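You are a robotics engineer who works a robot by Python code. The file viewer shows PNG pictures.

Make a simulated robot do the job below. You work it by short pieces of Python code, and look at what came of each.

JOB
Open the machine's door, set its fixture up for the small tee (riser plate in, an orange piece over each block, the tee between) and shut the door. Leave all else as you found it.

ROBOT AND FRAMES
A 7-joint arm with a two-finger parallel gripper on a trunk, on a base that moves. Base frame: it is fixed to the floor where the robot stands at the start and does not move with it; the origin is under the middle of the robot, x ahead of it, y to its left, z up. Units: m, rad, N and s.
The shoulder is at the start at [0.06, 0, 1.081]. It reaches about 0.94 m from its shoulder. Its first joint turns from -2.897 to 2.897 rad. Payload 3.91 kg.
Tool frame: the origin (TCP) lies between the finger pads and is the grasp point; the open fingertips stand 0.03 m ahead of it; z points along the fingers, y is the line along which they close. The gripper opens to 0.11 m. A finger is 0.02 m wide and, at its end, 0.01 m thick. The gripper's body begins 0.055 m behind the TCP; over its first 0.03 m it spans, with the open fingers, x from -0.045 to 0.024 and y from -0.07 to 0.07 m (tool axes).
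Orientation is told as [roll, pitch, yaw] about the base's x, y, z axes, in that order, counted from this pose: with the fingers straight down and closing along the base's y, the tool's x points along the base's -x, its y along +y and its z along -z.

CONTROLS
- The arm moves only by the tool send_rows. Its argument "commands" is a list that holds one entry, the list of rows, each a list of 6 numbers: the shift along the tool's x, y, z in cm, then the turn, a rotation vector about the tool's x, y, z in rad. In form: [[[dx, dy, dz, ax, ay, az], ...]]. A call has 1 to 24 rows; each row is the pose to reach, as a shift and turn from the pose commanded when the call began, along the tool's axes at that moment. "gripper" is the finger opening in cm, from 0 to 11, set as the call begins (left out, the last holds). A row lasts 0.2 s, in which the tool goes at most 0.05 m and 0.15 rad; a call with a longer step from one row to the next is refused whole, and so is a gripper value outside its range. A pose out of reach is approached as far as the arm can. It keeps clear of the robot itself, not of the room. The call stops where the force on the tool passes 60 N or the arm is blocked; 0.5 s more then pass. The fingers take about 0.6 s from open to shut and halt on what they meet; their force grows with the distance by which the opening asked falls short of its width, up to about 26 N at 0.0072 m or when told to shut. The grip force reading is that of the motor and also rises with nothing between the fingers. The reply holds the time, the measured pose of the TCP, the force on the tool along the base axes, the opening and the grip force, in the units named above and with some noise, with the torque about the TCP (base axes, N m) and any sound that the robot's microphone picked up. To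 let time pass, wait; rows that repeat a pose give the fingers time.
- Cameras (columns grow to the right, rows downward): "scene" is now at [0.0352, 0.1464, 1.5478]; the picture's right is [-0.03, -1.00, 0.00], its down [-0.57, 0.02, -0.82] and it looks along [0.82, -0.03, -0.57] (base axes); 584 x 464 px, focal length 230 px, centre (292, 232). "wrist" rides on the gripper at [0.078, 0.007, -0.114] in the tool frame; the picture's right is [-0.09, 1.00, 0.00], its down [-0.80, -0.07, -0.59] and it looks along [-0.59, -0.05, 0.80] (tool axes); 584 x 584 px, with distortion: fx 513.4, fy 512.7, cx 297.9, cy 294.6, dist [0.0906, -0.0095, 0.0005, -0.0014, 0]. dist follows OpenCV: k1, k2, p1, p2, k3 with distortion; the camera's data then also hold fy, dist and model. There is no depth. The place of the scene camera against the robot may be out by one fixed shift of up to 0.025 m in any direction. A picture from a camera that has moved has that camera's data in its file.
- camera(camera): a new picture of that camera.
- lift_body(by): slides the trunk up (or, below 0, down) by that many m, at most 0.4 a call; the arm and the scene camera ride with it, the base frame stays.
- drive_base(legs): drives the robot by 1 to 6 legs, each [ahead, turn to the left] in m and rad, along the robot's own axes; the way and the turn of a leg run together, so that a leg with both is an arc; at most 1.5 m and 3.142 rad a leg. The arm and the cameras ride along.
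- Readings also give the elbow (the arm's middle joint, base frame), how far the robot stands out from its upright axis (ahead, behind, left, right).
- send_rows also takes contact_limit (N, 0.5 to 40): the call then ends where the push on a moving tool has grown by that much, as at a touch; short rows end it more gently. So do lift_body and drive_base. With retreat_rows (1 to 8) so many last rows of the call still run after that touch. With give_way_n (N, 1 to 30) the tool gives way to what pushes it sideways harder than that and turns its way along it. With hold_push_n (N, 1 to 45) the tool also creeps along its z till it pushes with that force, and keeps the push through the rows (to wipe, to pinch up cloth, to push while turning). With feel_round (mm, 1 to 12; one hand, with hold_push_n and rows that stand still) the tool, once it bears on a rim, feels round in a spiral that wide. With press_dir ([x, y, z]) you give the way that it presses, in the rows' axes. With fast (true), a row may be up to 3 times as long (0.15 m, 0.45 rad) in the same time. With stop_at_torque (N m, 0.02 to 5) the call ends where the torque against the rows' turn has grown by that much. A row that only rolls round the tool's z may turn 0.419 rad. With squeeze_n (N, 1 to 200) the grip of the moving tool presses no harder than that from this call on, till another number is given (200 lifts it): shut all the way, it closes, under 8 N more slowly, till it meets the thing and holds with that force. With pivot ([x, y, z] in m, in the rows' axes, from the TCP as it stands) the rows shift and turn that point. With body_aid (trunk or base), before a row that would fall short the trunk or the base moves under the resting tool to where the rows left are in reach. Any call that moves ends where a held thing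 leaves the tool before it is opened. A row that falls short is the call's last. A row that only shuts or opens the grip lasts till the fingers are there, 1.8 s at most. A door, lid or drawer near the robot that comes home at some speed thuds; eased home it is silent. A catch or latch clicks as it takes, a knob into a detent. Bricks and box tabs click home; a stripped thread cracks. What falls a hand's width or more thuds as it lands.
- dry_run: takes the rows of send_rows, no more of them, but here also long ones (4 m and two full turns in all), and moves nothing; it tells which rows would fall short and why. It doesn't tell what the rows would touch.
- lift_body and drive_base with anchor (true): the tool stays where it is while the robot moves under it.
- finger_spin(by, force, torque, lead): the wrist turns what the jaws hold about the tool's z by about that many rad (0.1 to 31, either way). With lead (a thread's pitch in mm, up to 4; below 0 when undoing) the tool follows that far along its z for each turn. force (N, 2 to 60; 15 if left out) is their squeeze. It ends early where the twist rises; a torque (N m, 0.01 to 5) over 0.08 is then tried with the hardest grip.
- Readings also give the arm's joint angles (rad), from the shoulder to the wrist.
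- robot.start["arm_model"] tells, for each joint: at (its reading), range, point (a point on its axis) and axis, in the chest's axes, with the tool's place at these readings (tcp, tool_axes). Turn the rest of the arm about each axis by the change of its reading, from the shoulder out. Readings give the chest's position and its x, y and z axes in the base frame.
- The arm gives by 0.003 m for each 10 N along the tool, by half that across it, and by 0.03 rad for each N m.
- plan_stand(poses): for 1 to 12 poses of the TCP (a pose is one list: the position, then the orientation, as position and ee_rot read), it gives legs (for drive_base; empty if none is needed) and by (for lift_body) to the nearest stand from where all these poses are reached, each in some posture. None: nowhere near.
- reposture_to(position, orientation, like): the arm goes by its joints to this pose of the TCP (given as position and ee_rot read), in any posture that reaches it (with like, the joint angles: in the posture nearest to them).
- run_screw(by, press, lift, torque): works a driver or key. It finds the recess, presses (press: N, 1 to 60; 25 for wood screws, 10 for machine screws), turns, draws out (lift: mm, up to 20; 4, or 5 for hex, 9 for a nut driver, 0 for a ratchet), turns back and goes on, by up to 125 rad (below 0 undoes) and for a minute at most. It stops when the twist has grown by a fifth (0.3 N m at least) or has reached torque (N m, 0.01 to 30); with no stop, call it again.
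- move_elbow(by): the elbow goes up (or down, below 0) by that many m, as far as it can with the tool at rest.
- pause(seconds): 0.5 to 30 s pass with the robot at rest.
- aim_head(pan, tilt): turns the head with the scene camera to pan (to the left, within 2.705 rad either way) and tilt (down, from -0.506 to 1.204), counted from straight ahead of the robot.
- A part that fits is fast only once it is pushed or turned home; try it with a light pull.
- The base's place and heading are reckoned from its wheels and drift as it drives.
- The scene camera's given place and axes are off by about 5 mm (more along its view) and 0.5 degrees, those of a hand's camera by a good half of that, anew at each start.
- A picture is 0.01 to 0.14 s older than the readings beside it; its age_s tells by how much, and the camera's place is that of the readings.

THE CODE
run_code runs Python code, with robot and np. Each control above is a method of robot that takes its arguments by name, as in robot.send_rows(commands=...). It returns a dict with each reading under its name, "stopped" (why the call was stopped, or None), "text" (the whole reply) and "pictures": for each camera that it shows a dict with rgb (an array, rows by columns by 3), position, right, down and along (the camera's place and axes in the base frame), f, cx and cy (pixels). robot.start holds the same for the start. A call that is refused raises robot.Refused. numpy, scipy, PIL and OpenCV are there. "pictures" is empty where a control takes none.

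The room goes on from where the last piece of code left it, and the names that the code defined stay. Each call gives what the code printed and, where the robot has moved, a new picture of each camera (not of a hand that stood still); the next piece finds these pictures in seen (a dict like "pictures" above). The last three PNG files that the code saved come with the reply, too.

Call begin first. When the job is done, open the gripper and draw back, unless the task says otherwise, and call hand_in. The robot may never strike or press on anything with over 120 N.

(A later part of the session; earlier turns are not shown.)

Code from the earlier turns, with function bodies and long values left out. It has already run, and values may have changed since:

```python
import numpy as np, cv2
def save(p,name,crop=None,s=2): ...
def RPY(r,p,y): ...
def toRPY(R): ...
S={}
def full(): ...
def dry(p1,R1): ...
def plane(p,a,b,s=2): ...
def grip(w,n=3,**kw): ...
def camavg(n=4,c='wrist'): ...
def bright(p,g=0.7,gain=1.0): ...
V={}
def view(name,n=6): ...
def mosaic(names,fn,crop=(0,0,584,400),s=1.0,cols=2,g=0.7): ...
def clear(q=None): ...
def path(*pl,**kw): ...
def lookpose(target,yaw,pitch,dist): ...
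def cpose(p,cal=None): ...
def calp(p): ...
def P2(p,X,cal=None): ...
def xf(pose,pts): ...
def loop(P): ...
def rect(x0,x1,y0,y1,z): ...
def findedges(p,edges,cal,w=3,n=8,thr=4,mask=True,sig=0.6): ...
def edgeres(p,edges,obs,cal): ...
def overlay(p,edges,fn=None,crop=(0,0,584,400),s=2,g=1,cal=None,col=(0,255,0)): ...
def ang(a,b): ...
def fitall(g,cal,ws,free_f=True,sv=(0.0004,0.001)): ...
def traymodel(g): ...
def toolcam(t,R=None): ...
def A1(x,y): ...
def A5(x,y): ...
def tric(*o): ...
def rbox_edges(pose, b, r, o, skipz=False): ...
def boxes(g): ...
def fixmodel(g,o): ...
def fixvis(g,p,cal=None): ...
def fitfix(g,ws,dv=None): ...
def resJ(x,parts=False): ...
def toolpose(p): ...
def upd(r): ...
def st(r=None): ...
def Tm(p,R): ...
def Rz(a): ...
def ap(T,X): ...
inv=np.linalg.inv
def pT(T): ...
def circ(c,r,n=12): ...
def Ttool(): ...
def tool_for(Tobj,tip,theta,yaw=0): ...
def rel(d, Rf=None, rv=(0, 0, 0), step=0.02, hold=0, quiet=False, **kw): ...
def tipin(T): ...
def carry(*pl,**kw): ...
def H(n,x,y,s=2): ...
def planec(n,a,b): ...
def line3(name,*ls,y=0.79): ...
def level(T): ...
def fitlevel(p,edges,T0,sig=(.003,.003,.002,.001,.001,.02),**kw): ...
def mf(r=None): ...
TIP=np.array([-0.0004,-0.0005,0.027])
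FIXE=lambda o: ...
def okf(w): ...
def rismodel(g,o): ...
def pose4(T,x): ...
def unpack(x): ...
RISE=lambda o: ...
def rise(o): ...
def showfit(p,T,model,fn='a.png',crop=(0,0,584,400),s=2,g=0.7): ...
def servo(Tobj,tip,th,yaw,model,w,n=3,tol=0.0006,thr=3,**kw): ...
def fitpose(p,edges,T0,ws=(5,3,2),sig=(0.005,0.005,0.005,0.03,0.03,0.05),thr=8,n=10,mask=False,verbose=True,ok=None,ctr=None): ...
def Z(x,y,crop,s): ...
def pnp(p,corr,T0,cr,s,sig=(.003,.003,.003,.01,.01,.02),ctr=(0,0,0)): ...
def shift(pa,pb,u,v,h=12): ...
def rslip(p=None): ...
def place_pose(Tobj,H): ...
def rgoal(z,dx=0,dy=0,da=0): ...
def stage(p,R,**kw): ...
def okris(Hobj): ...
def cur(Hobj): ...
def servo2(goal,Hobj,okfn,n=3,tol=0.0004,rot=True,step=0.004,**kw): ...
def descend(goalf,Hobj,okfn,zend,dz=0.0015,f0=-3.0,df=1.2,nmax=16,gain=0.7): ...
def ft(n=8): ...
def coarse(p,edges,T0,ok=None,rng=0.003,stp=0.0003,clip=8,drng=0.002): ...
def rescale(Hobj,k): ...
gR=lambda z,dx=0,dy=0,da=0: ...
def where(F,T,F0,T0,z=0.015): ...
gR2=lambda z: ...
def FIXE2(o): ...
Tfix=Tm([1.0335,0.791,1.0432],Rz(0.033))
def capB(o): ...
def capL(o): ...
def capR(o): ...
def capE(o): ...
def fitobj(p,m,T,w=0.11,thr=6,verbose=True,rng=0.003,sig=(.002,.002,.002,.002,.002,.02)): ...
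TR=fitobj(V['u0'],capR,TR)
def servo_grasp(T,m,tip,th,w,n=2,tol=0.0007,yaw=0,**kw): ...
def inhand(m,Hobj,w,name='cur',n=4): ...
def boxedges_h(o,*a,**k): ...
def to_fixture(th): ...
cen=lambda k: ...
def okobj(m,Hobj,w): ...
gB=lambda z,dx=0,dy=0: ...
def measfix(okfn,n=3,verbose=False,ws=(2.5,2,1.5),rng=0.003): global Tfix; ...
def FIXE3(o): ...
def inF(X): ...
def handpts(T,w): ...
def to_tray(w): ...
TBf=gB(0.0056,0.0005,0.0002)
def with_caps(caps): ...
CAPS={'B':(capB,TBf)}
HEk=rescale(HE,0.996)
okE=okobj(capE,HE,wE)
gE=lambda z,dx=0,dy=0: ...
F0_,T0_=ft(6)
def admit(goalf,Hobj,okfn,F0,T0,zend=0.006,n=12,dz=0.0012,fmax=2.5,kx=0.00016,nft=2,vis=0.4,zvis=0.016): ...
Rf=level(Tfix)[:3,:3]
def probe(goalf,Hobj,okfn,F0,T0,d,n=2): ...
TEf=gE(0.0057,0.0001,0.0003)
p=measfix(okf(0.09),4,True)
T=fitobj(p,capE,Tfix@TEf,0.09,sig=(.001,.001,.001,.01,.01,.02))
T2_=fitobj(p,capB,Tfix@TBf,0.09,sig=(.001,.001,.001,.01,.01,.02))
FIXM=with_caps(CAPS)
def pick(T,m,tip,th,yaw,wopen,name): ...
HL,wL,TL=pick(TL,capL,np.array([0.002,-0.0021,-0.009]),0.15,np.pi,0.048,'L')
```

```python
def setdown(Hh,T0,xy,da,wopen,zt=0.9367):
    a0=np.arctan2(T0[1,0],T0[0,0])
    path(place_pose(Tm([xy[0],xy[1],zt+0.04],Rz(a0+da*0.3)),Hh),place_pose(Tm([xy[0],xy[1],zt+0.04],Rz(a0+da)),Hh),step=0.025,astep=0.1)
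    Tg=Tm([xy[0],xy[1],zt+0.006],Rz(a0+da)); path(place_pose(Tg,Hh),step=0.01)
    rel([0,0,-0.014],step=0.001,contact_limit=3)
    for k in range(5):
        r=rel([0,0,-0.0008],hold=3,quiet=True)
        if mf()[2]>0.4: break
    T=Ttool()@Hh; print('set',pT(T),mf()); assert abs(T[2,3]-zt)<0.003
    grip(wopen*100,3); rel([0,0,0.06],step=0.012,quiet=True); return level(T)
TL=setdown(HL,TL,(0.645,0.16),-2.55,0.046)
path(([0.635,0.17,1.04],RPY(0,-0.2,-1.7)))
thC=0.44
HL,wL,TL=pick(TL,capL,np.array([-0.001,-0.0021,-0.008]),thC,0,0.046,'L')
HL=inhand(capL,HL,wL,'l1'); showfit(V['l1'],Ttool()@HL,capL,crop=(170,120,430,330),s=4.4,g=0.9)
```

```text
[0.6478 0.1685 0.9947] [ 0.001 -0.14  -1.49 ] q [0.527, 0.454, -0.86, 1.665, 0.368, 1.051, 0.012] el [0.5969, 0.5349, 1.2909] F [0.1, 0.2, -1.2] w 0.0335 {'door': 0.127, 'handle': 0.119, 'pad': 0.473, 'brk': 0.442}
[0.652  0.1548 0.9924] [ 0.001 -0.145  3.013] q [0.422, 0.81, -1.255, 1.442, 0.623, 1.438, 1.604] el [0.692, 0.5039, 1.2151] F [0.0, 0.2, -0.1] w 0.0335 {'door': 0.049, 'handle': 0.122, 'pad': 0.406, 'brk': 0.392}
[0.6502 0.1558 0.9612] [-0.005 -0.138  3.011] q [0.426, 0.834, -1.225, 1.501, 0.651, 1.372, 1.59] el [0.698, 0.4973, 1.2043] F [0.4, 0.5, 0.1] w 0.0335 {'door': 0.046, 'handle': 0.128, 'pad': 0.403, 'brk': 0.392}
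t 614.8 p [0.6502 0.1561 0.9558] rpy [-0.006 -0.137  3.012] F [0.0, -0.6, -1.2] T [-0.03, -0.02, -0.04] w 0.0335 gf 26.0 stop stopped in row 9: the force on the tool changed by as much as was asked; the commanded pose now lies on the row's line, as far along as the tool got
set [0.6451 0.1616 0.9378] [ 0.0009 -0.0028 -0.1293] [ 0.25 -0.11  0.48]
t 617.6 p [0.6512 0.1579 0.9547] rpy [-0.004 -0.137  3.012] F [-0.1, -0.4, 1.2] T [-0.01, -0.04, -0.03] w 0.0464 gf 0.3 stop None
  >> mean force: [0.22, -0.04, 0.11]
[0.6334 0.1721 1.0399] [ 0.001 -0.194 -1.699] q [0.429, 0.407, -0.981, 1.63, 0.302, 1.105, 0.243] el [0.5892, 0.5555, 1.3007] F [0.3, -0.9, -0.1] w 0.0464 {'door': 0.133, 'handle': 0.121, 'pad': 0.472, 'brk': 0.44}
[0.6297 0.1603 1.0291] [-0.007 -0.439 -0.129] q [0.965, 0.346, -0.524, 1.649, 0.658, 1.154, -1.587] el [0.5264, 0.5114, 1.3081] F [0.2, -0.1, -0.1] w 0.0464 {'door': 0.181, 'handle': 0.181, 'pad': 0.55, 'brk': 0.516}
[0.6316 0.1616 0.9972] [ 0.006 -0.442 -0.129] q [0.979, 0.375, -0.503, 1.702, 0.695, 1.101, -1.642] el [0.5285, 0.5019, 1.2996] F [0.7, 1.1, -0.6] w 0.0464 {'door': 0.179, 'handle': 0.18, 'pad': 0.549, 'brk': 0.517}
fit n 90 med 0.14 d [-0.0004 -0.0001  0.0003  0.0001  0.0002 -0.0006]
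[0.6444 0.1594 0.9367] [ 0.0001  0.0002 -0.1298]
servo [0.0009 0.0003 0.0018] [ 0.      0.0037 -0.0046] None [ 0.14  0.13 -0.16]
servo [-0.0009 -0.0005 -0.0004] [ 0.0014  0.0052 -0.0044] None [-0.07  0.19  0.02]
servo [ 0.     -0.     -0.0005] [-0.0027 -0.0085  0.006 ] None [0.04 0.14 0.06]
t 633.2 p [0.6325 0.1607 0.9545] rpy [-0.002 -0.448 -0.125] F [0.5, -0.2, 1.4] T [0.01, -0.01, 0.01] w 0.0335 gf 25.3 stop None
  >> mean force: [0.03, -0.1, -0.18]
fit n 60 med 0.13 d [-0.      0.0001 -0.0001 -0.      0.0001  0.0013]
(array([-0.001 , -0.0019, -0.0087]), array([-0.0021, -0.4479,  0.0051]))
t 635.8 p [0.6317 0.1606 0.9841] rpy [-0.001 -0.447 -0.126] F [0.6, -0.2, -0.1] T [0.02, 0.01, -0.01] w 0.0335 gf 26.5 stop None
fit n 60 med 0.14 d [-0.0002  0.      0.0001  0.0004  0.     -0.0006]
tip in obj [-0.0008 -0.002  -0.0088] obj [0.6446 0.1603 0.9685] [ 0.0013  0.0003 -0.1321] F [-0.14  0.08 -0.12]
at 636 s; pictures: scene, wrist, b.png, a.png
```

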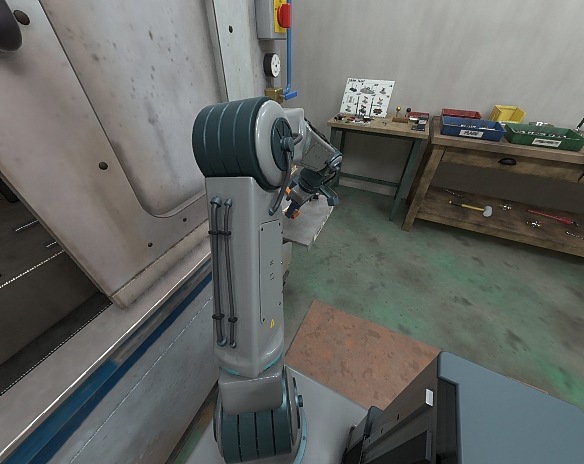

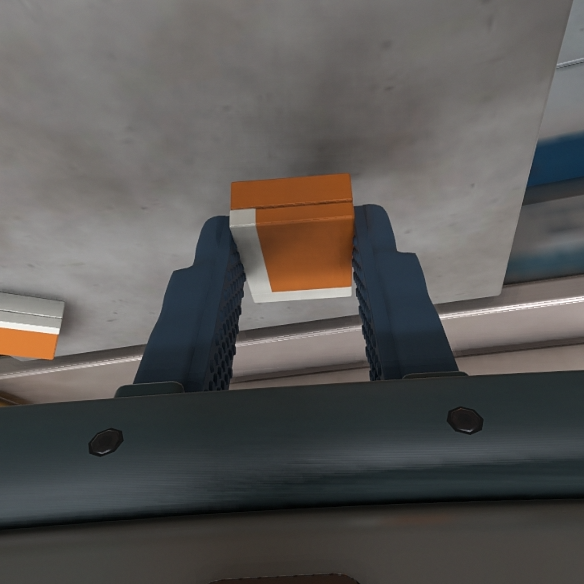

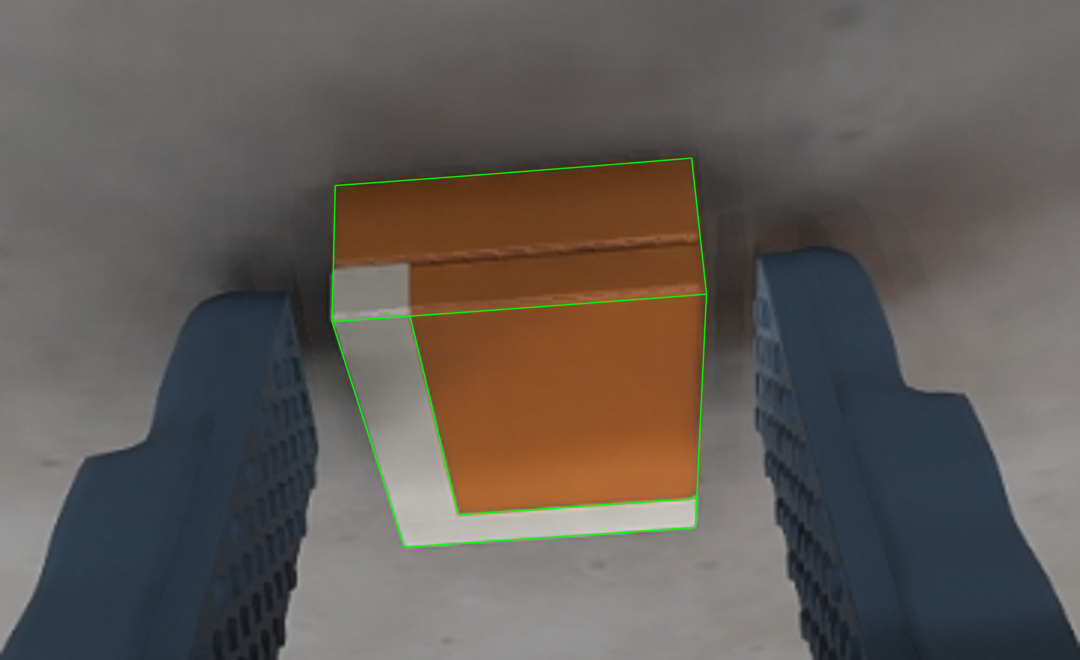

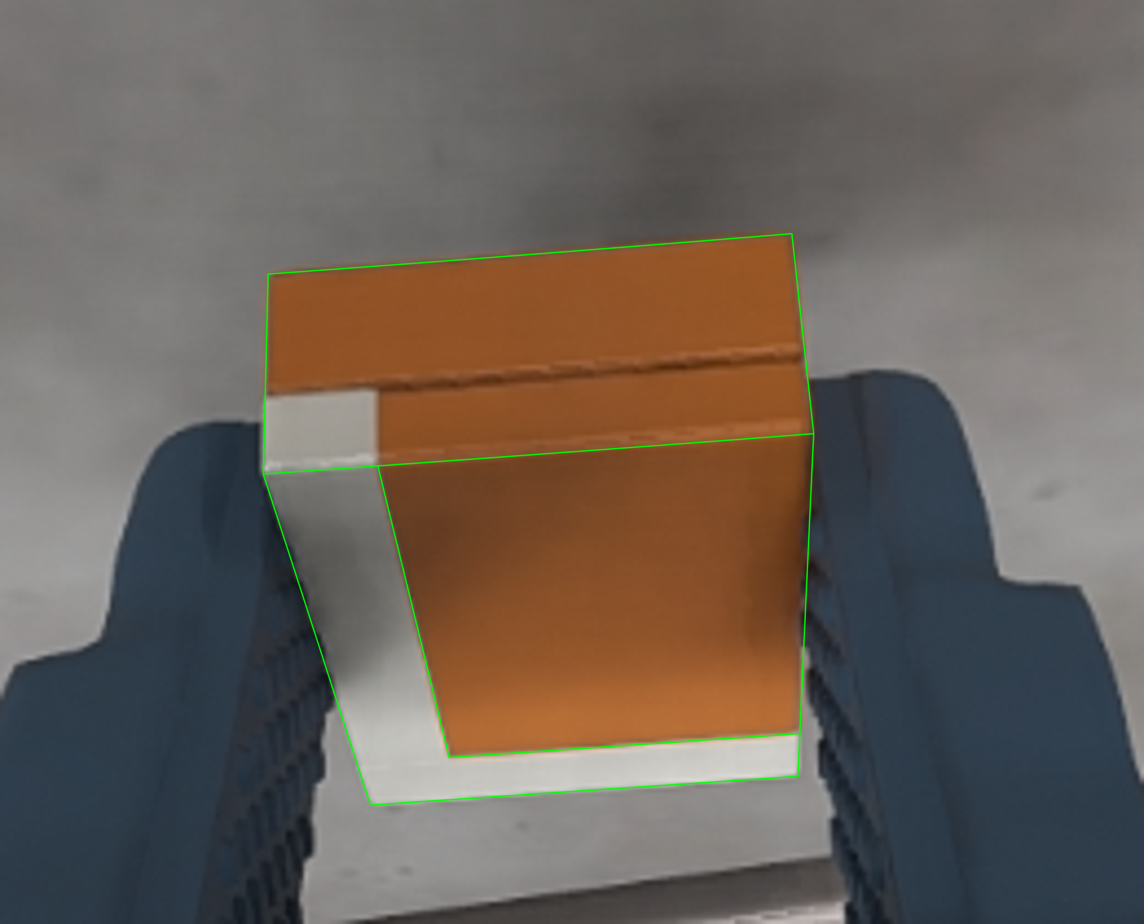

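```python
carry(([0.64,0.2,1.08],RPY(0,-0.35,-0.3)))
to_fixture(thC)
full()
HL=inhand(capL,HL,wL,'l2')
HLk=rescale(HL,0.996); okL=okobj(capL,HL,wL)
gL=lambda z,dx=0,dy=0: Tm([cen('L')[0]-0.0003+dx,cen('L')[1]+0.0006+dy,z+0.016],np.eye(3))
path(place_pose(level(Tfix)@gL(0.045,-0.05),HLk),step=0.02)
p=measfix(okL,3,True,rng=0.005); print(pT(Tfix))
path(place_pose(level(Tfix)@gL(0.04,-0.005),HLk),place_pose(level(Tfix)@gL(0.027,-0.001,-0.001),HLk),step=0.01,contact_limit=4)
p=measfix(okL,4,True); print(pT(Tfix),pT(inv(gL(0))@cur(HLk))); showfit(p,[Tfix,Ttool()@HL],[FIXM,capL],g=0.6)
```

```text
[0.6393 0.1976 1.0788] [ 0.002 -0.351 -0.301] q [0.789, 0.209, -0.595, 1.669, 0.463, 1.162, -1.223] el [0.5115, 0.5617, 1.3282] F [-0.4, 0.7, 0.4] w 0.0335 {'door': 0.164, 'handle': 0.184, 'pad': 0.544, 'brk': 0.51}
[0.6425 0.3296 1.1006] [-0.003 -0.291 -0.496] q [0.602, -0.173, -0.45, 1.969, 0.089, 1.08, -0.597] el [0.4148, 0.659, 1.3406] F [-0.4, -0.7, -0.2] w 0.0335 {'door': 0.154, 'handle': 0.207, 'pad': 0.592, 'brk': 0.556}
[0.6862 0.5529 1.1191] [ 0.004 -0.257 -0.507] q [0.414, -0.494, 0.019, 2.169, -0.012, 1.21, 0.11] el [0.3161, 0.716, 1.3122] F [0.5, -1.2, -0.4] w 0.0335 {'door': 0.109, 'handle': 0.096, 'pad': 0.432, 'brk': 0.411}
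[0.7424 0.77   1.1534] [-0.004 -0.296 -0.201] q [0.258, -0.398, 0.518, 1.969, 0.066, 1.257, 0.436] el [0.3384, 0.7022, 1.3243] F [-0.7, 0.0, 0.5] w 0.0335 {'door': 0.122, 'handle': 0.168, 'pad': 0.333, 'brk': 0.33}
[0.8989 0.7924 1.1367] [ 0.    -0.44   0.037] q [0.251, -0.005, 0.606, 1.744, -0.154, 0.988, 0.375] el [0.483, 0.6663, 1.3421] F [0.0, 0.0, -0.3] w 0.0335 {'door': 0.086, 'handle': 0.131, 'pad': 0.188, 'brk': 0.206}
q [0.251, -0.005, 0.606, 1.744, -0.154, 0.988, 0.375] elbow [0.483, 0.6663, 1.3421] base [0.3933, 0.6536, -0.002] trunk [-0.405, 0.205] chest [0.3888, 0.654, 0.9645] out [0.532, 0.255, 0.258, 0.258]
fit n 60 med 0.13 d [-0.0001 -0.      0.0001  0.      0.0005  0.0001]
tip in obj [-0.0007 -0.0019 -0.0089] obj [0.9113 0.7946 1.1212] [0.0035 0.0076 0.0289] F [ 0.29  0.6  -0.47]
[1.0181 0.82   1.1182] [-0.003 -0.444  0.045] q [0.12, 0.372, 0.63, 1.381, -0.436, 1.065, 0.522] el [0.6163, 0.6563, 1.303] F [-0.1, 0.8, -1.2] w 0.0335 {'door': 0.048, 'handle': 0.077, 'pad': 0.079, 'brk': 0.103}
fit n 140 med 0.16 d [-0.0004  0.     -0.0002 -0.0004  0.0014  0.0008]
[1.0329 0.7906 1.0425] [-0.0004  0.0014  0.0338]
[1.0619 0.8238 1.1138] [-0.003 -0.446  0.041] q [0.054, 0.499, 0.595, 1.203, -0.489, 1.121, 0.511] el [0.6594, 0.6663, 1.276] F [0.1, 0.2, 0.1] w 0.0335 {'door': 0.02, 'handle': 0.082, 'pad': 0.042, 'brk': 0.068}
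[1.0664 0.8227 1.1026] [-0.003 -0.447  0.041] q [0.056, 0.508, 0.588, 1.22, -0.492, 1.094, 0.515] el [0.6636, 0.6628, 1.2747] F [0.1, -0.2, -0.7] w 0.0335 {'door': 0.017, 'handle': 0.083, 'pad': 0.043, 'brk': 0.071}
fit n 147 med 0.2 d [ 0.0001  0.0001 -0.      0.0004  0.0003  0.0004]
[1.0331 0.7907 1.0428] [0.0004 0.0003 0.0334] [-0.0007 -0.0013  0.0292] [-0.0015 -0.0013  0.0001]
at 654 s; pictures: scene, wrist, a.png
```

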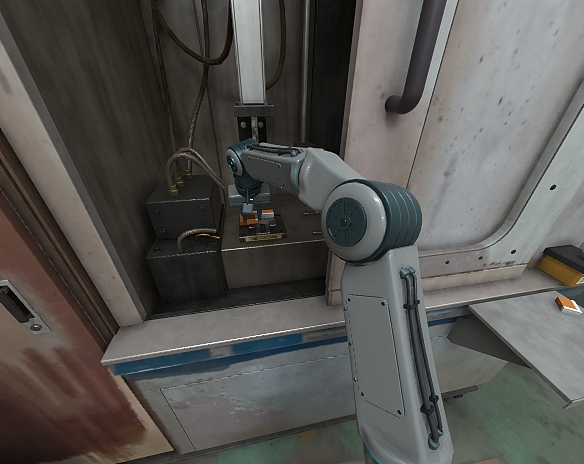

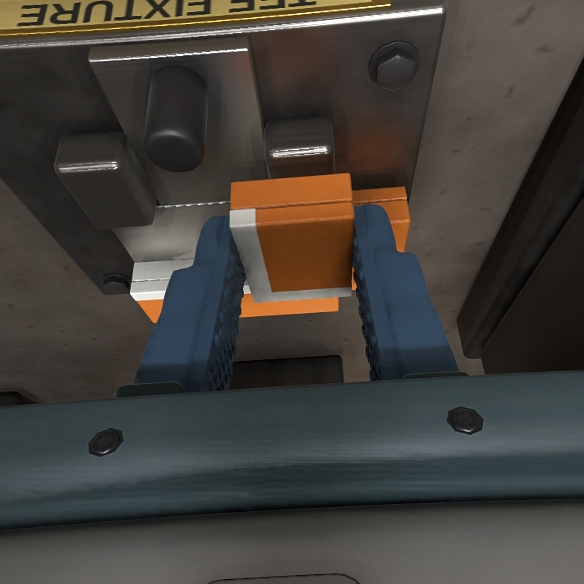

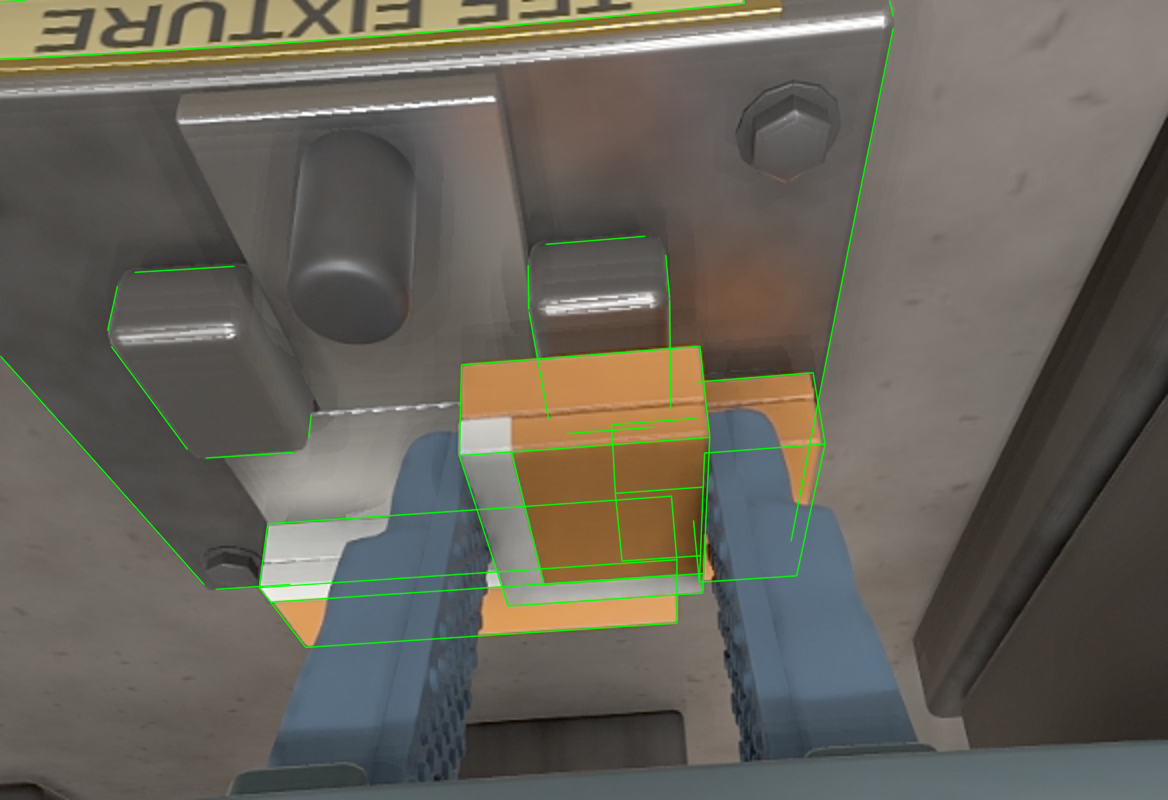

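```python
p=measfix(okL,3,verbose=True); print(pT(Tfix)); print(pT(inv(gL(0))@cur(HLk))); print(clear(), S['r']['joint angles'], S['r']['elbow'])
showfit(p,[Tfix,Ttool()@HLk],[FIXM,capL],'a.png',crop=(60,60,540,420),s=2,g=0.9)
save(p,'b.png') if 'save' in globals() else None
```

```text
fit n 146 med 0.17 d [-0.      0.     -0.      0.0004  0.0003  0.0004]
[1.0331 0.7907 1.0427] [0.0004 0.0003 0.0334]
[-0.0006 -0.0013  0.0292] [-0.0015 -0.0012  0.0001]
{'door': 0.017, 'handle': 0.083, 'pad': 0.043, 'brk': 0.071} [0.056, 0.508, 0.59, 1.22, -0.492, 1.094, 0.515] [0.6636, 0.6628, 1.2747]
at 655 s; pictures: scene, wrist, a.png, b.png
```

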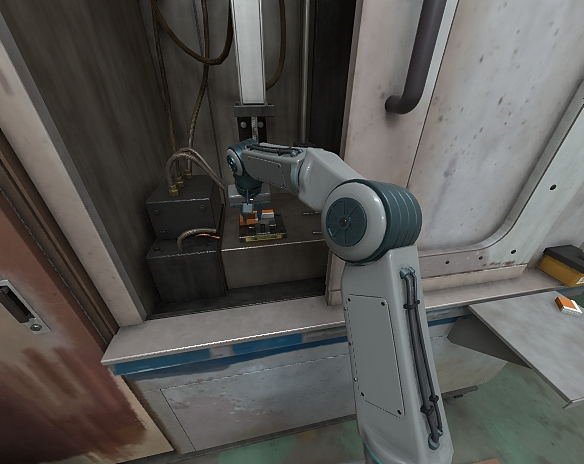

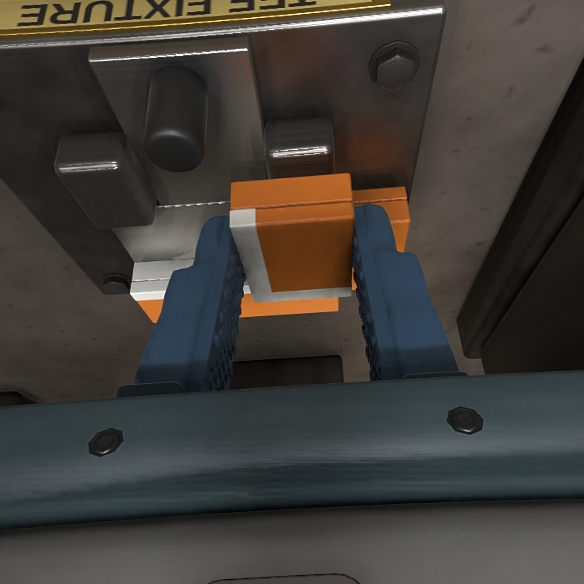

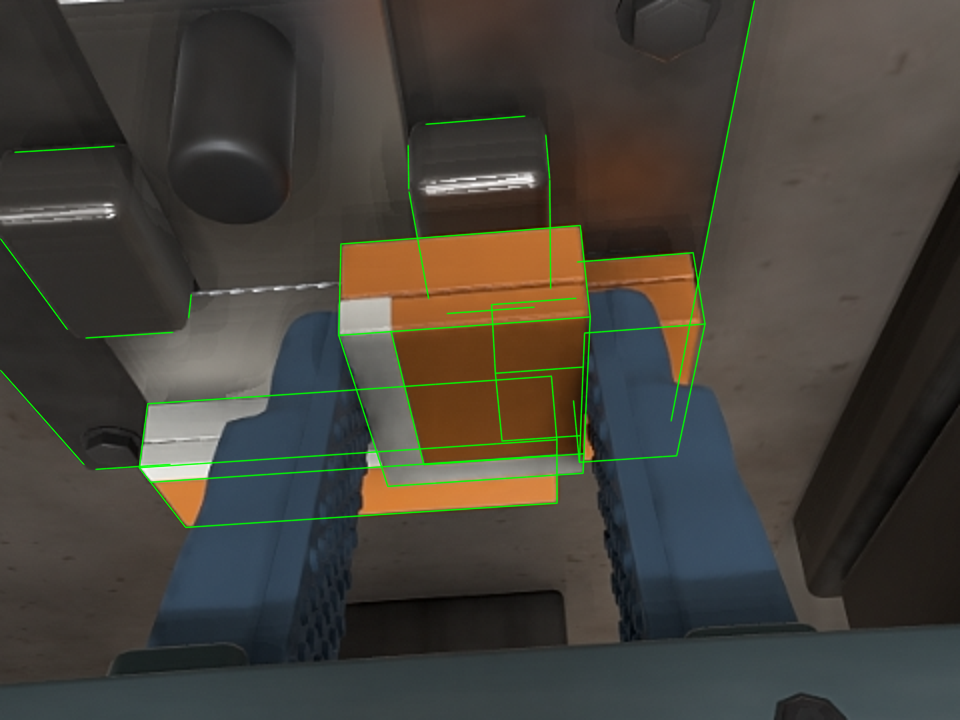

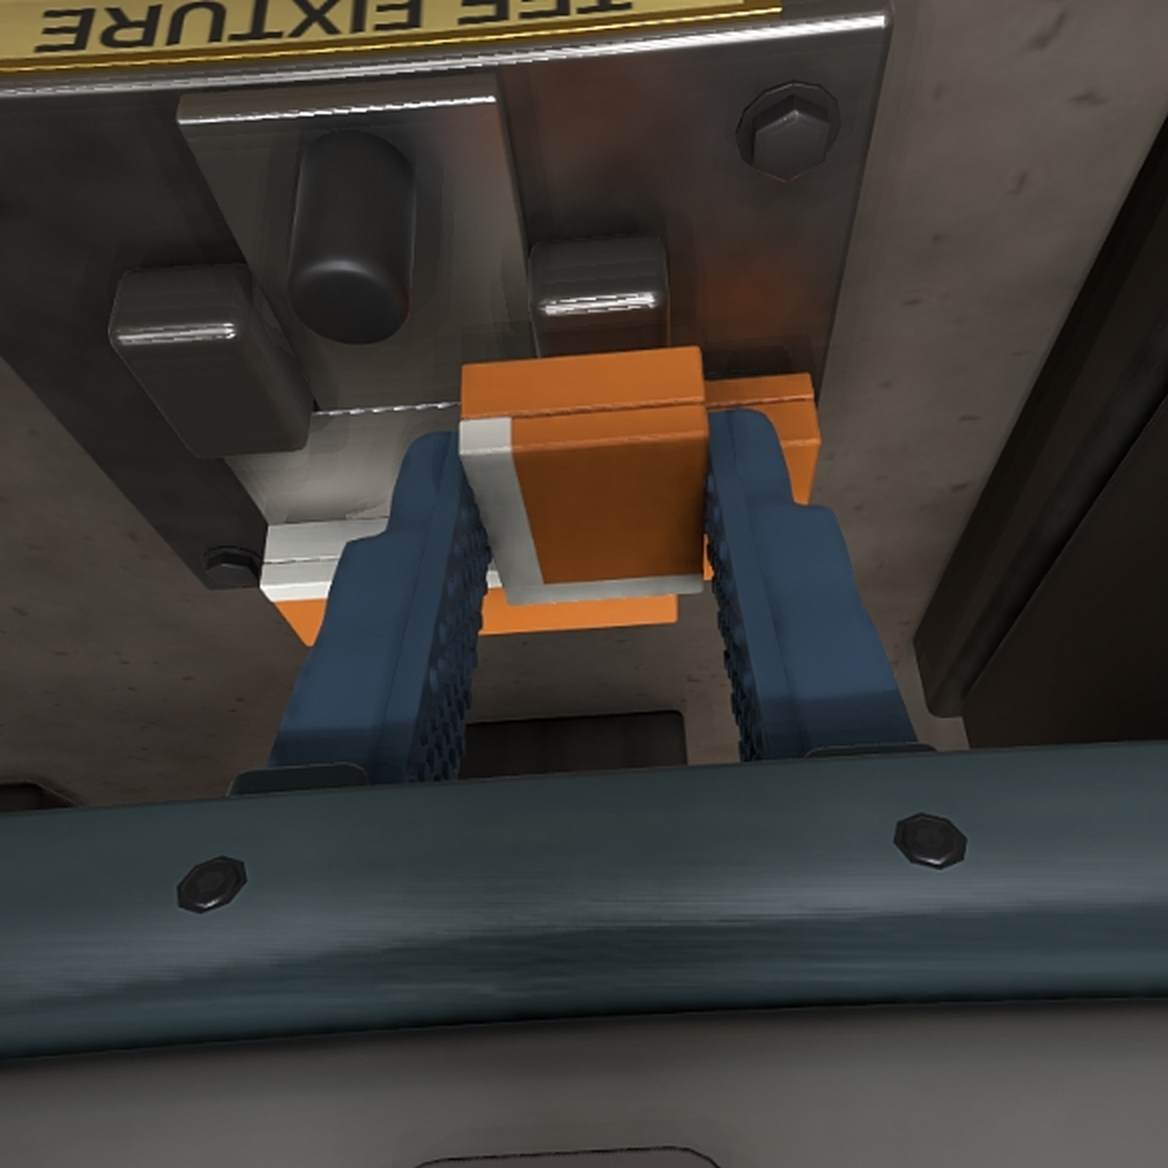

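```python
for nm,m in (('E',capE),('L',capL),('R',capR),('B',capB)):
    P=np.vstack([np.array(m(np.array(c))).reshape(-1,3) for c in ([-1,-1,1.],[1,1,1.],[-1,1,1.],[1,-1,1.])]); print(nm,P.min(0).round(4),P.max(0).round(4))
print('tip in obj',ap(inv(HLk),TIP), TIP)
r=robot.move_elbow(by=0.015); upd(r); st(r); print(clear())
F0_,T0_=ft(4); print(F0_,T0_)
servo2(gL(0.0235,-0.0004,-0.0005),HLk,okL,n=3,contact_limit=3); print(clear())
```

```text
E [-0.0244 -0.0256 -0.016 ] [0.0244 0.0121 0.    ]
L [-0.0208 -0.0193 -0.016 ] [0.0249 0.0151 0.    ]
R [-0.0208 -0.0151 -0.016 ] [0.0249 0.0193 0.    ]
B [-0.0172 -0.0445 -0.016 ] [0.0134 0.0445 0.    ]
tip in obj [-0.0002 -0.0019 -0.0092] [-0.0004 -0.0005  0.027 ]
t 655.2 p [1.066  0.8225 1.1028] rpy [-0.004 -0.45   0.04 ] F [-0.2, 0.2, -0.2] T [-0.04, 0.0, 0.01] w 0.0335 gf 26.2 stop None
{'door': 0.02, 'handle': 0.084, 'pad': 0.042, 'brk': 0.071}
[-0.125  0.135 -0.425] [ 0.     -0.0025  0.005 ]
servo err [-0.001  -0.0012 -0.0013] [-0.0016 -0.0006  0.0006] F [ 0.18 -0.04 -0.65] None
servo err [ 0.0005  0.0007 -0.0004] [-0.0016 -0.0002  0.0001] F [-0.04 -0.25 -0.33] None
servo err [-0.0004 -0.0002  0.0001] [ 0.0064 -0.0021 -0.0007] F [ 0.11 -0.22 -0.01] None
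{'door': 0.02, 'handle': 0.085, 'pad': 0.045, 'brk': 0.075}
at 661 s; pictures: scene, wrist
```

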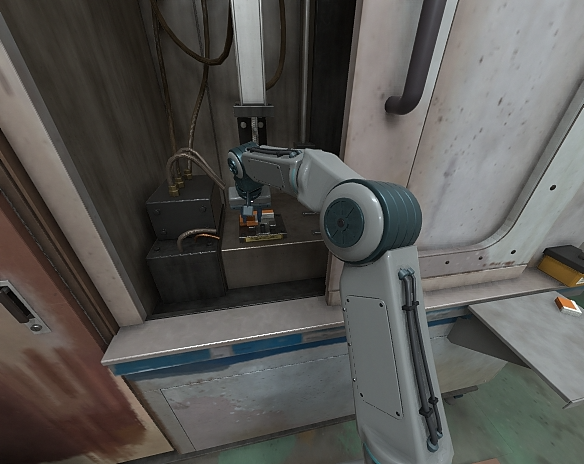

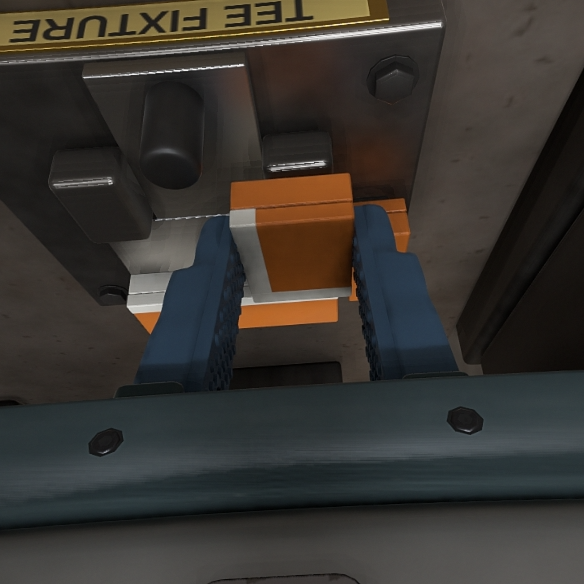

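```python
Rf=level(Tfix)[:3,:3]
F0_,T0_=ft(6); print(F0_,T0_)
res=admit(gL,HLk,okL,F0_,T0_,n=8,dz=0.0012,zvis=0.0205)
```

```text
[ 0.0467 -0.0383 -0.2767] [ 0.0033 -0.0117 -0.015 ]
0 [-0.0008 -0.0007  0.0236] [ 0.0064 -0.0022 -0.0007] dF [-0.08 -0.    0.01] dT [-0.    0.02  0.02]
1 [-0.0005  0.0004  0.0224] [ 0.0072 -0.002   0.    ] dF [ 0.08  0.1  -0.25] dT [0.   0.02 0.  ]
2 [0.0011 0.0003 0.0212] [ 0.0065 -0.0022 -0.0003] dF [-0.34  0.02  0.06] dT [-0.01  0.03  0.  ]
3 [ 0.001  -0.0006  0.02  ] [ 0.007  -0.0024  0.0001] dF [ 0.08 -0.02 -0.3 ] dT [ 0.02 -0.01  0.02]
4 [ 0.001  -0.0006  0.02  ] [ 0.0068 -0.0023  0.0001] dF [ 0.1  -0.07 -0.15] dT [0.01 0.01 0.01]
5 [ 0.0012 -0.0005  0.0177] [ 0.0062 -0.0025 -0.0006] dF [ 0.16  0.1  -0.18] dT [-0.01  0.01 -0.01]
6 [ 0.0013 -0.0004  0.0164] [ 0.0063 -0.002  -0.0003] dF [0.01 0.02 0.27] dT [-0.01  0.01  0.02]
7 [ 0.0004 -0.0002  0.0152] [ 0.0074 -0.0019  0.    ] dF [-0.03 -0.2  -0.05] dT [0.01 0.   0.01]
at 679 s; pictures: scene, wrist
```

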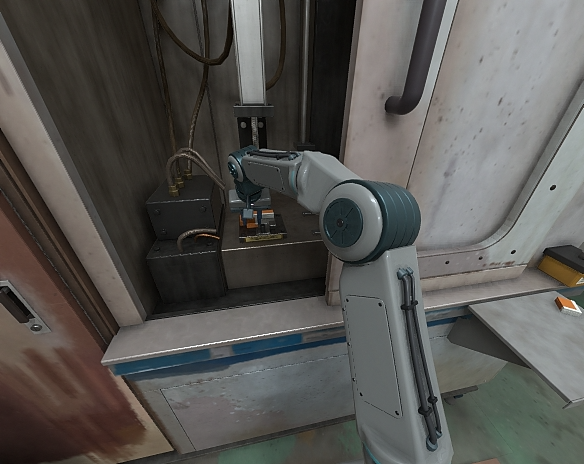

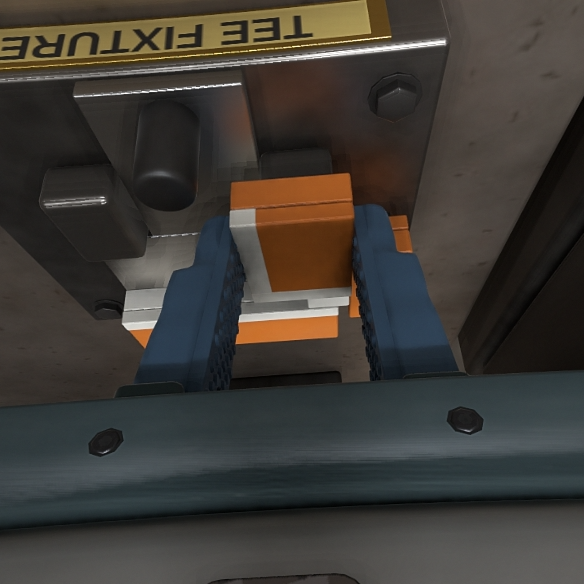

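```python
res=admit(gL,HLk,okL,F0_,T0_,n=13,dz=0.0012,zvis=0.016); print(res, clear())
```

```text
0 [ 0.0004 -0.0002  0.0152] [ 0.0074 -0.0018  0.0001] dF [ 0.04  0.08 -0.05] dT [-0.02  0.02  0.03]
1 [ 0.0005 -0.0003  0.0142] [ 0.007  -0.0024 -0.0011] dF [-0.18 -0.04  0.08] dT [0.   0.   0.02]
2 [ 0.0005 -0.0002  0.013 ] [ 0.0074 -0.0018 -0.001 ] dF [-0.51  0.1   0.07] dT [ 0.03 -0.    0.01]
3 [ 0.0005 -0.0001  0.0128] [ 0.007  -0.0016 -0.0002] dF [-0.28  0.16  0.13] dT [-0.01  0.01  0.  ]
4 [0.0005 0.     0.0115] [ 0.0066 -0.0029 -0.0007] dF [-0.38 -0.    0.24] dT [-0.    0.04  0.  ]
5 [0.0005 0.0001 0.0098] [ 0.0071 -0.002  -0.0014] dF [-0.42 -0.05  0.2 ] dT [ 0.    0.06 -0.01]
6 [0.0005 0.0001 0.0089] [ 0.0067 -0.0023 -0.0018] dF [-0.33 -1.05  0.37] dT [-0.02  0.06 -0.01]
7 [0.0005 0.0001 0.0076] [ 0.0067 -0.0026 -0.001 ] dF [-0.27 -0.52  0.09] dT [-0.03  0.03 -0.01]
8 [0.0005 0.0001 0.0064] [ 0.0065 -0.0016 -0.0006] dF [-0.74 -0.23 -0.01] dT [-0.02  0.05 -0.02]
9 [0.0005 0.0001 0.0057] [ 0.0069 -0.0001 -0.0006] dF [-2.53 -0.4   0.56] dT [-0.    0.06  0.01]
10 [0.0004 0.0001 0.0054] [ 0.0059 -0.0032 -0.0007] dF [0.18 0.24 2.44] dT [-0.05 -0.03  0.02]
down
True {'door': 0.019, 'handle': 0.088, 'pad': 0.052, 'brk': 0.087}
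at 701 s; pictures: scene, wrist
```

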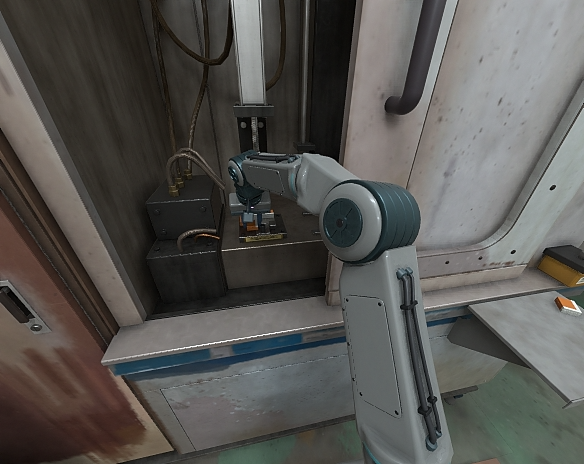

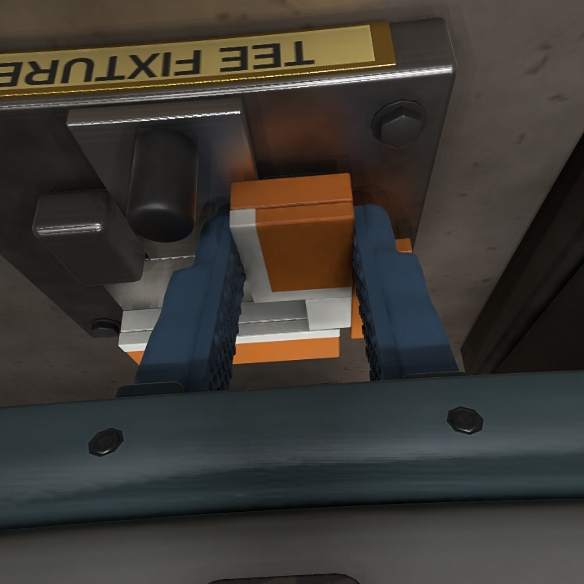

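```python
grip(4.1,4)
rel([0,0,0.022],Rf=level(Tfix)[:3,:3],step=0.003,contact_limit=4)
CAPS['L']=(capL,gL(0.0056,0.0004,0)); FIXM=with_caps(CAPS)
rel([-0.01,0,0.025],step=0.01)
grip(8,3)
p=measfix(okf(0.08),3,verbose=True,rng=0.004); print(pT(Tfix))
for k,(m,g) in CAPS.items():
    T=fitpose(p,m,Tfix@g,ws=(2.5,2,1.5),sig=(.001,.001,.001,.01,.01,.01),thr=4,ok=okf(0.08),verbose=False); print(k,pT(inv(Tfix)@T))
showfit(p,Tfix,FIXM,'a.png',crop=(60,20,540,400),s=2,g=0.9); save(p,'b.png',crop=(60,20,540,400))
```

```text
t 702.1 p [1.0664 0.8244 1.0784] rpy [ 0.005 -0.45   0.036] F [0.2, 0.2, -0.3] T [0.01, -0.01, -0.02] w 0.0416 gf 0.0 stop None
  >> mean force: [0.15, -0.1, 0.46]
t 704.1 p [1.067  0.8245 1.1002] rpy [ 0.006 -0.449  0.036] F [-0.3, 0.1, 0.1] T [0.0, 0.02, -0.04] w 0.0416 gf 0.1 stop None
t 705.1 p [1.0565 0.8227 1.1244] rpy [ 0.006 -0.45   0.034] F [0.7, 0.1, -0.2] T [0.01, 0.0, -0.02] w 0.0416 gf 0.0 stop None
t 706.0 p [1.0566 0.8229 1.1242] rpy [ 0.006 -0.45   0.034] F [0.6, -0.4, 0.8] T [-0.03, -0.01, -0.02] w 0.0803 gf 0.1 stop None
  >> mean force: [0.04, 0.11, 0.03]
fit n 297 med 0.4 d [ 0.0003 -0.0003 -0.0007 -0.0005  0.0021 -0.004 ]
[1.032  0.7898 1.0416] [-0.0005  0.0021  0.029 ]
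B [0.1179 0.0003 0.0215] [ 0.0008 -0.0002 -0.0015]
E [0.0874 0.0584 0.0212] [0.0061 0.0042 0.0047]
L [0.0478 0.0338 0.0213] [0.0012 0.0033 0.0018]
at 707 s; pictures: scene, wrist, a.png, b.png
```

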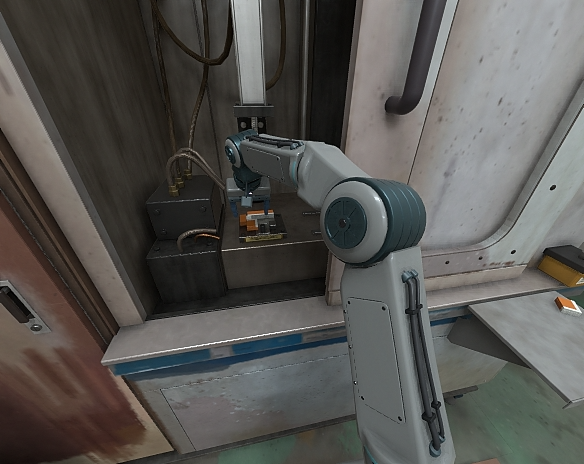

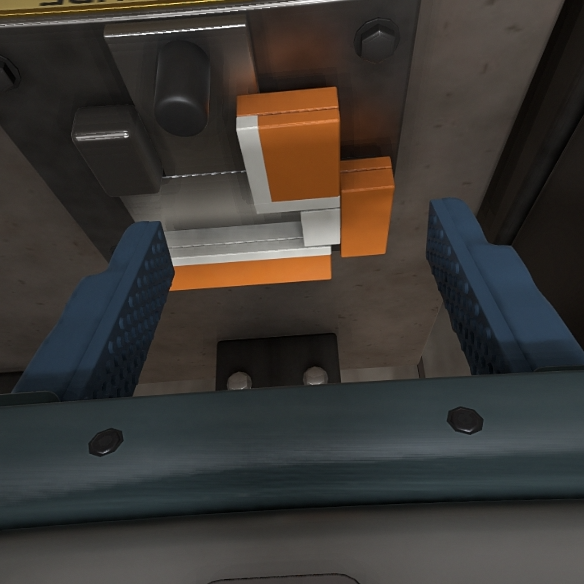

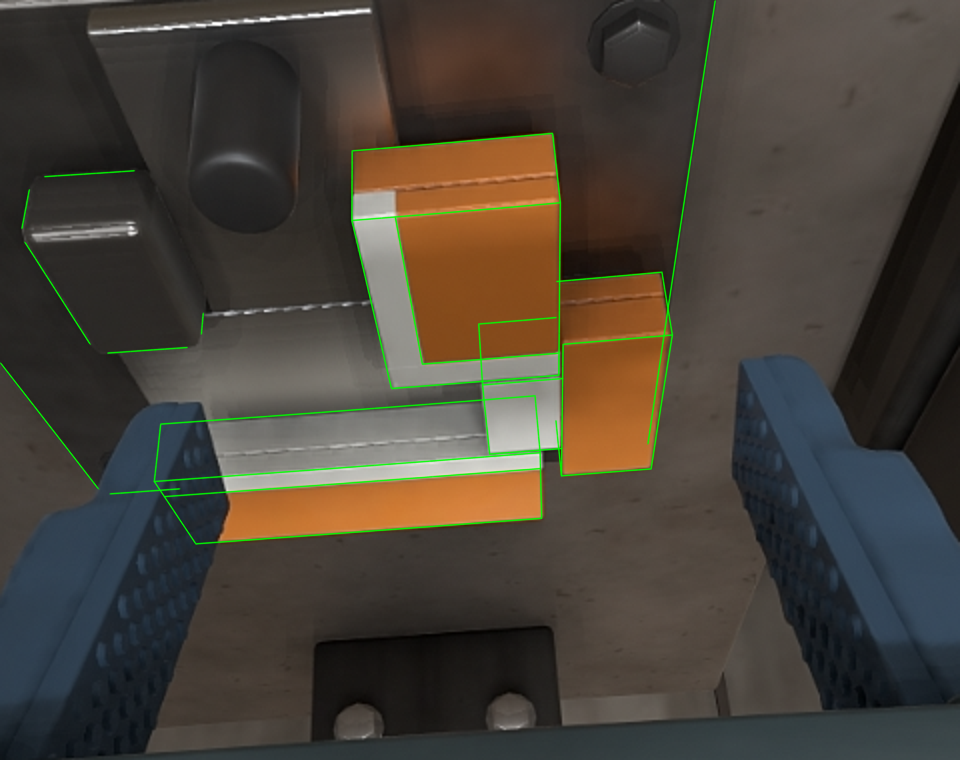

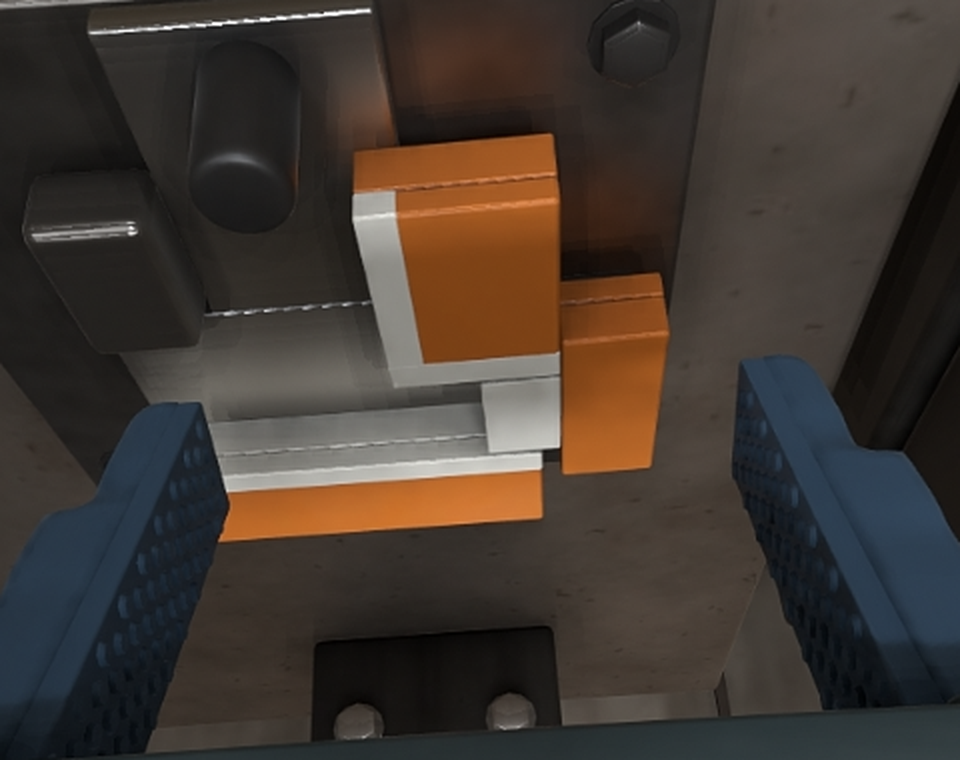

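```python
to_tray(4.8)
print(pT(TR))
tipR=np.array([0.002,0.0021,-0.009])
pz,Rz_=tool_for(level(TR),tipR+[0,0,0.075],0.35,np.pi); print(pz,toRPY(Rz_))
print(dry(pz,Rz_))
```

```text
[0.881  0.8006 1.1592] [ 0.002 -0.501 -0.006] q [0.161, -0.079, 0.538, 1.759, -0.168, 0.988, 0.447] el [0.4511, 0.6729, 1.3436] F [0.3, -0.8, 0.1] w 0.0486 {'door': 0.106, 'handle': 0.148, 'pad': 0.209, 'brk': 0.218}
[0.7392 0.7719 1.1625] [ 0.002 -0.247 -0.198] q [0.173, -0.36, 0.457, 1.918, 0.047, 1.326, 0.466] el [0.3528, 0.6894, 1.3278] F [0.0, -0.9, 0.4] w 0.0486 {'door': 0.121, 'handle': 0.161, 'pad': 0.33, 'brk': 0.323}
[0.6883 0.5509 1.1232] [-0.006 -0.201 -0.496] q [0.321, -0.454, -0.04, 2.124, -0.052, 1.272, 0.147] el [0.3214, 0.6956, 1.3197] F [0.8, 0.1, 0.6] w 0.0486 {'door': 0.102, 'handle': 0.081, 'pad': 0.426, 'brk': 0.4}
[0.6444 0.3292 1.0986] [ 0.001 -0.251 -0.4  ] q [0.351, -0.161, -0.67, 1.941, 0.054, 1.124, -0.646] el [0.4118, 0.646, 1.3402] F [0.4, -0.1, -0.4] w 0.0486 {'door': 0.149, 'handle': 0.208, 'pad': 0.593, 'brk': 0.557}
[ 0.737  -0.0075  0.9352] [-0.      0.0002  2.4923]
[ 0.7268 -0.0018  1.0265] [-0.     -0.35   -0.6493]
every row is in reach
{'stopped': None, 'text': 'every row is in reach', 'every row is in reach': '', 'pictures': {}}
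at 715 s; pictures: scene, wrist
```

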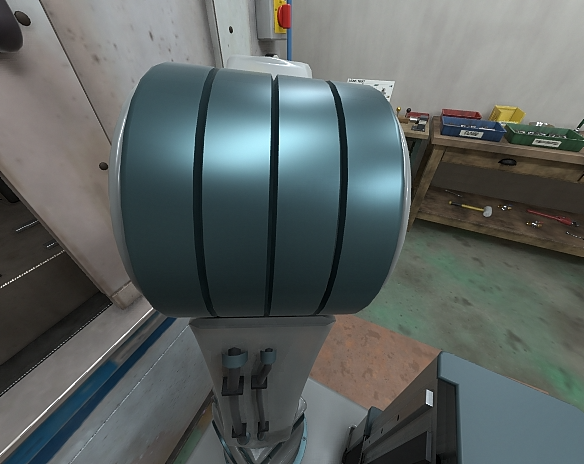

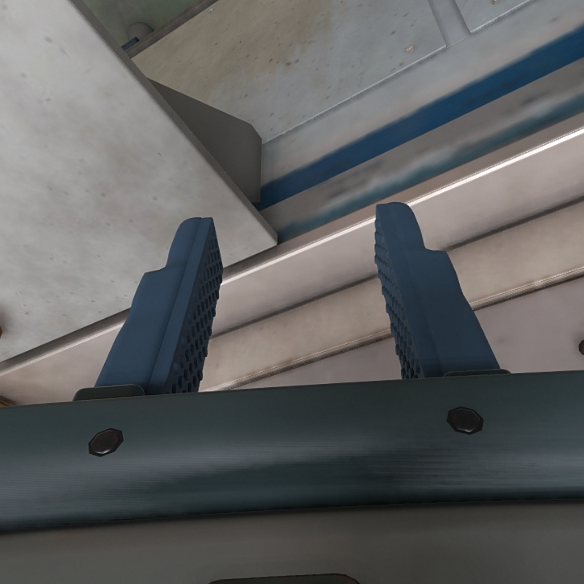

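```python
path(([0.68,0.15,1.07],RPY(0,-0.3,-0.6)),(pz,Rz_))
p=view('cur',3); TR=fitobj(p,capR,TR,0.048,rng=0.006); print(pT(TR))
showfit(p,TR,capR,'a.png',crop=(60,0,540,400),s=2,g=0.9)
```

```text
[0.6798 0.1481 1.0722] [ 0.004 -0.295 -0.593] q [0.639, 0.41, -0.782, 1.482, 0.531, 1.182, -0.916] el [0.5727, 0.5257, 1.2965] F [-0.2, 0.8, -0.2] w 0.0486 {'door': 0.116, 'handle': 0.136, 'pad': 0.498, 'brk': 0.465}
[0.7278 0.0008 1.0241] [ 0.    -0.351 -0.645] q [0.963, 0.864, -0.649, 0.836, 0.733, 1.311, -0.822] el [0.6033, 0.3841, 1.185] F [-0.1, 0.7, -0.2] w 0.0486 {'door': 0.071, 'handle': 0.23, 'pad': 0.545, 'brk': 0.532}
fit n 88 med 0.27 d [ 0.0006 -0.      0.0008  0.      0.0003 -0.0077]
[ 0.7352 -0.0063  0.9362] [0.     0.0003 2.4845]
at 718 s; pictures: scene, wrist, a.png
```

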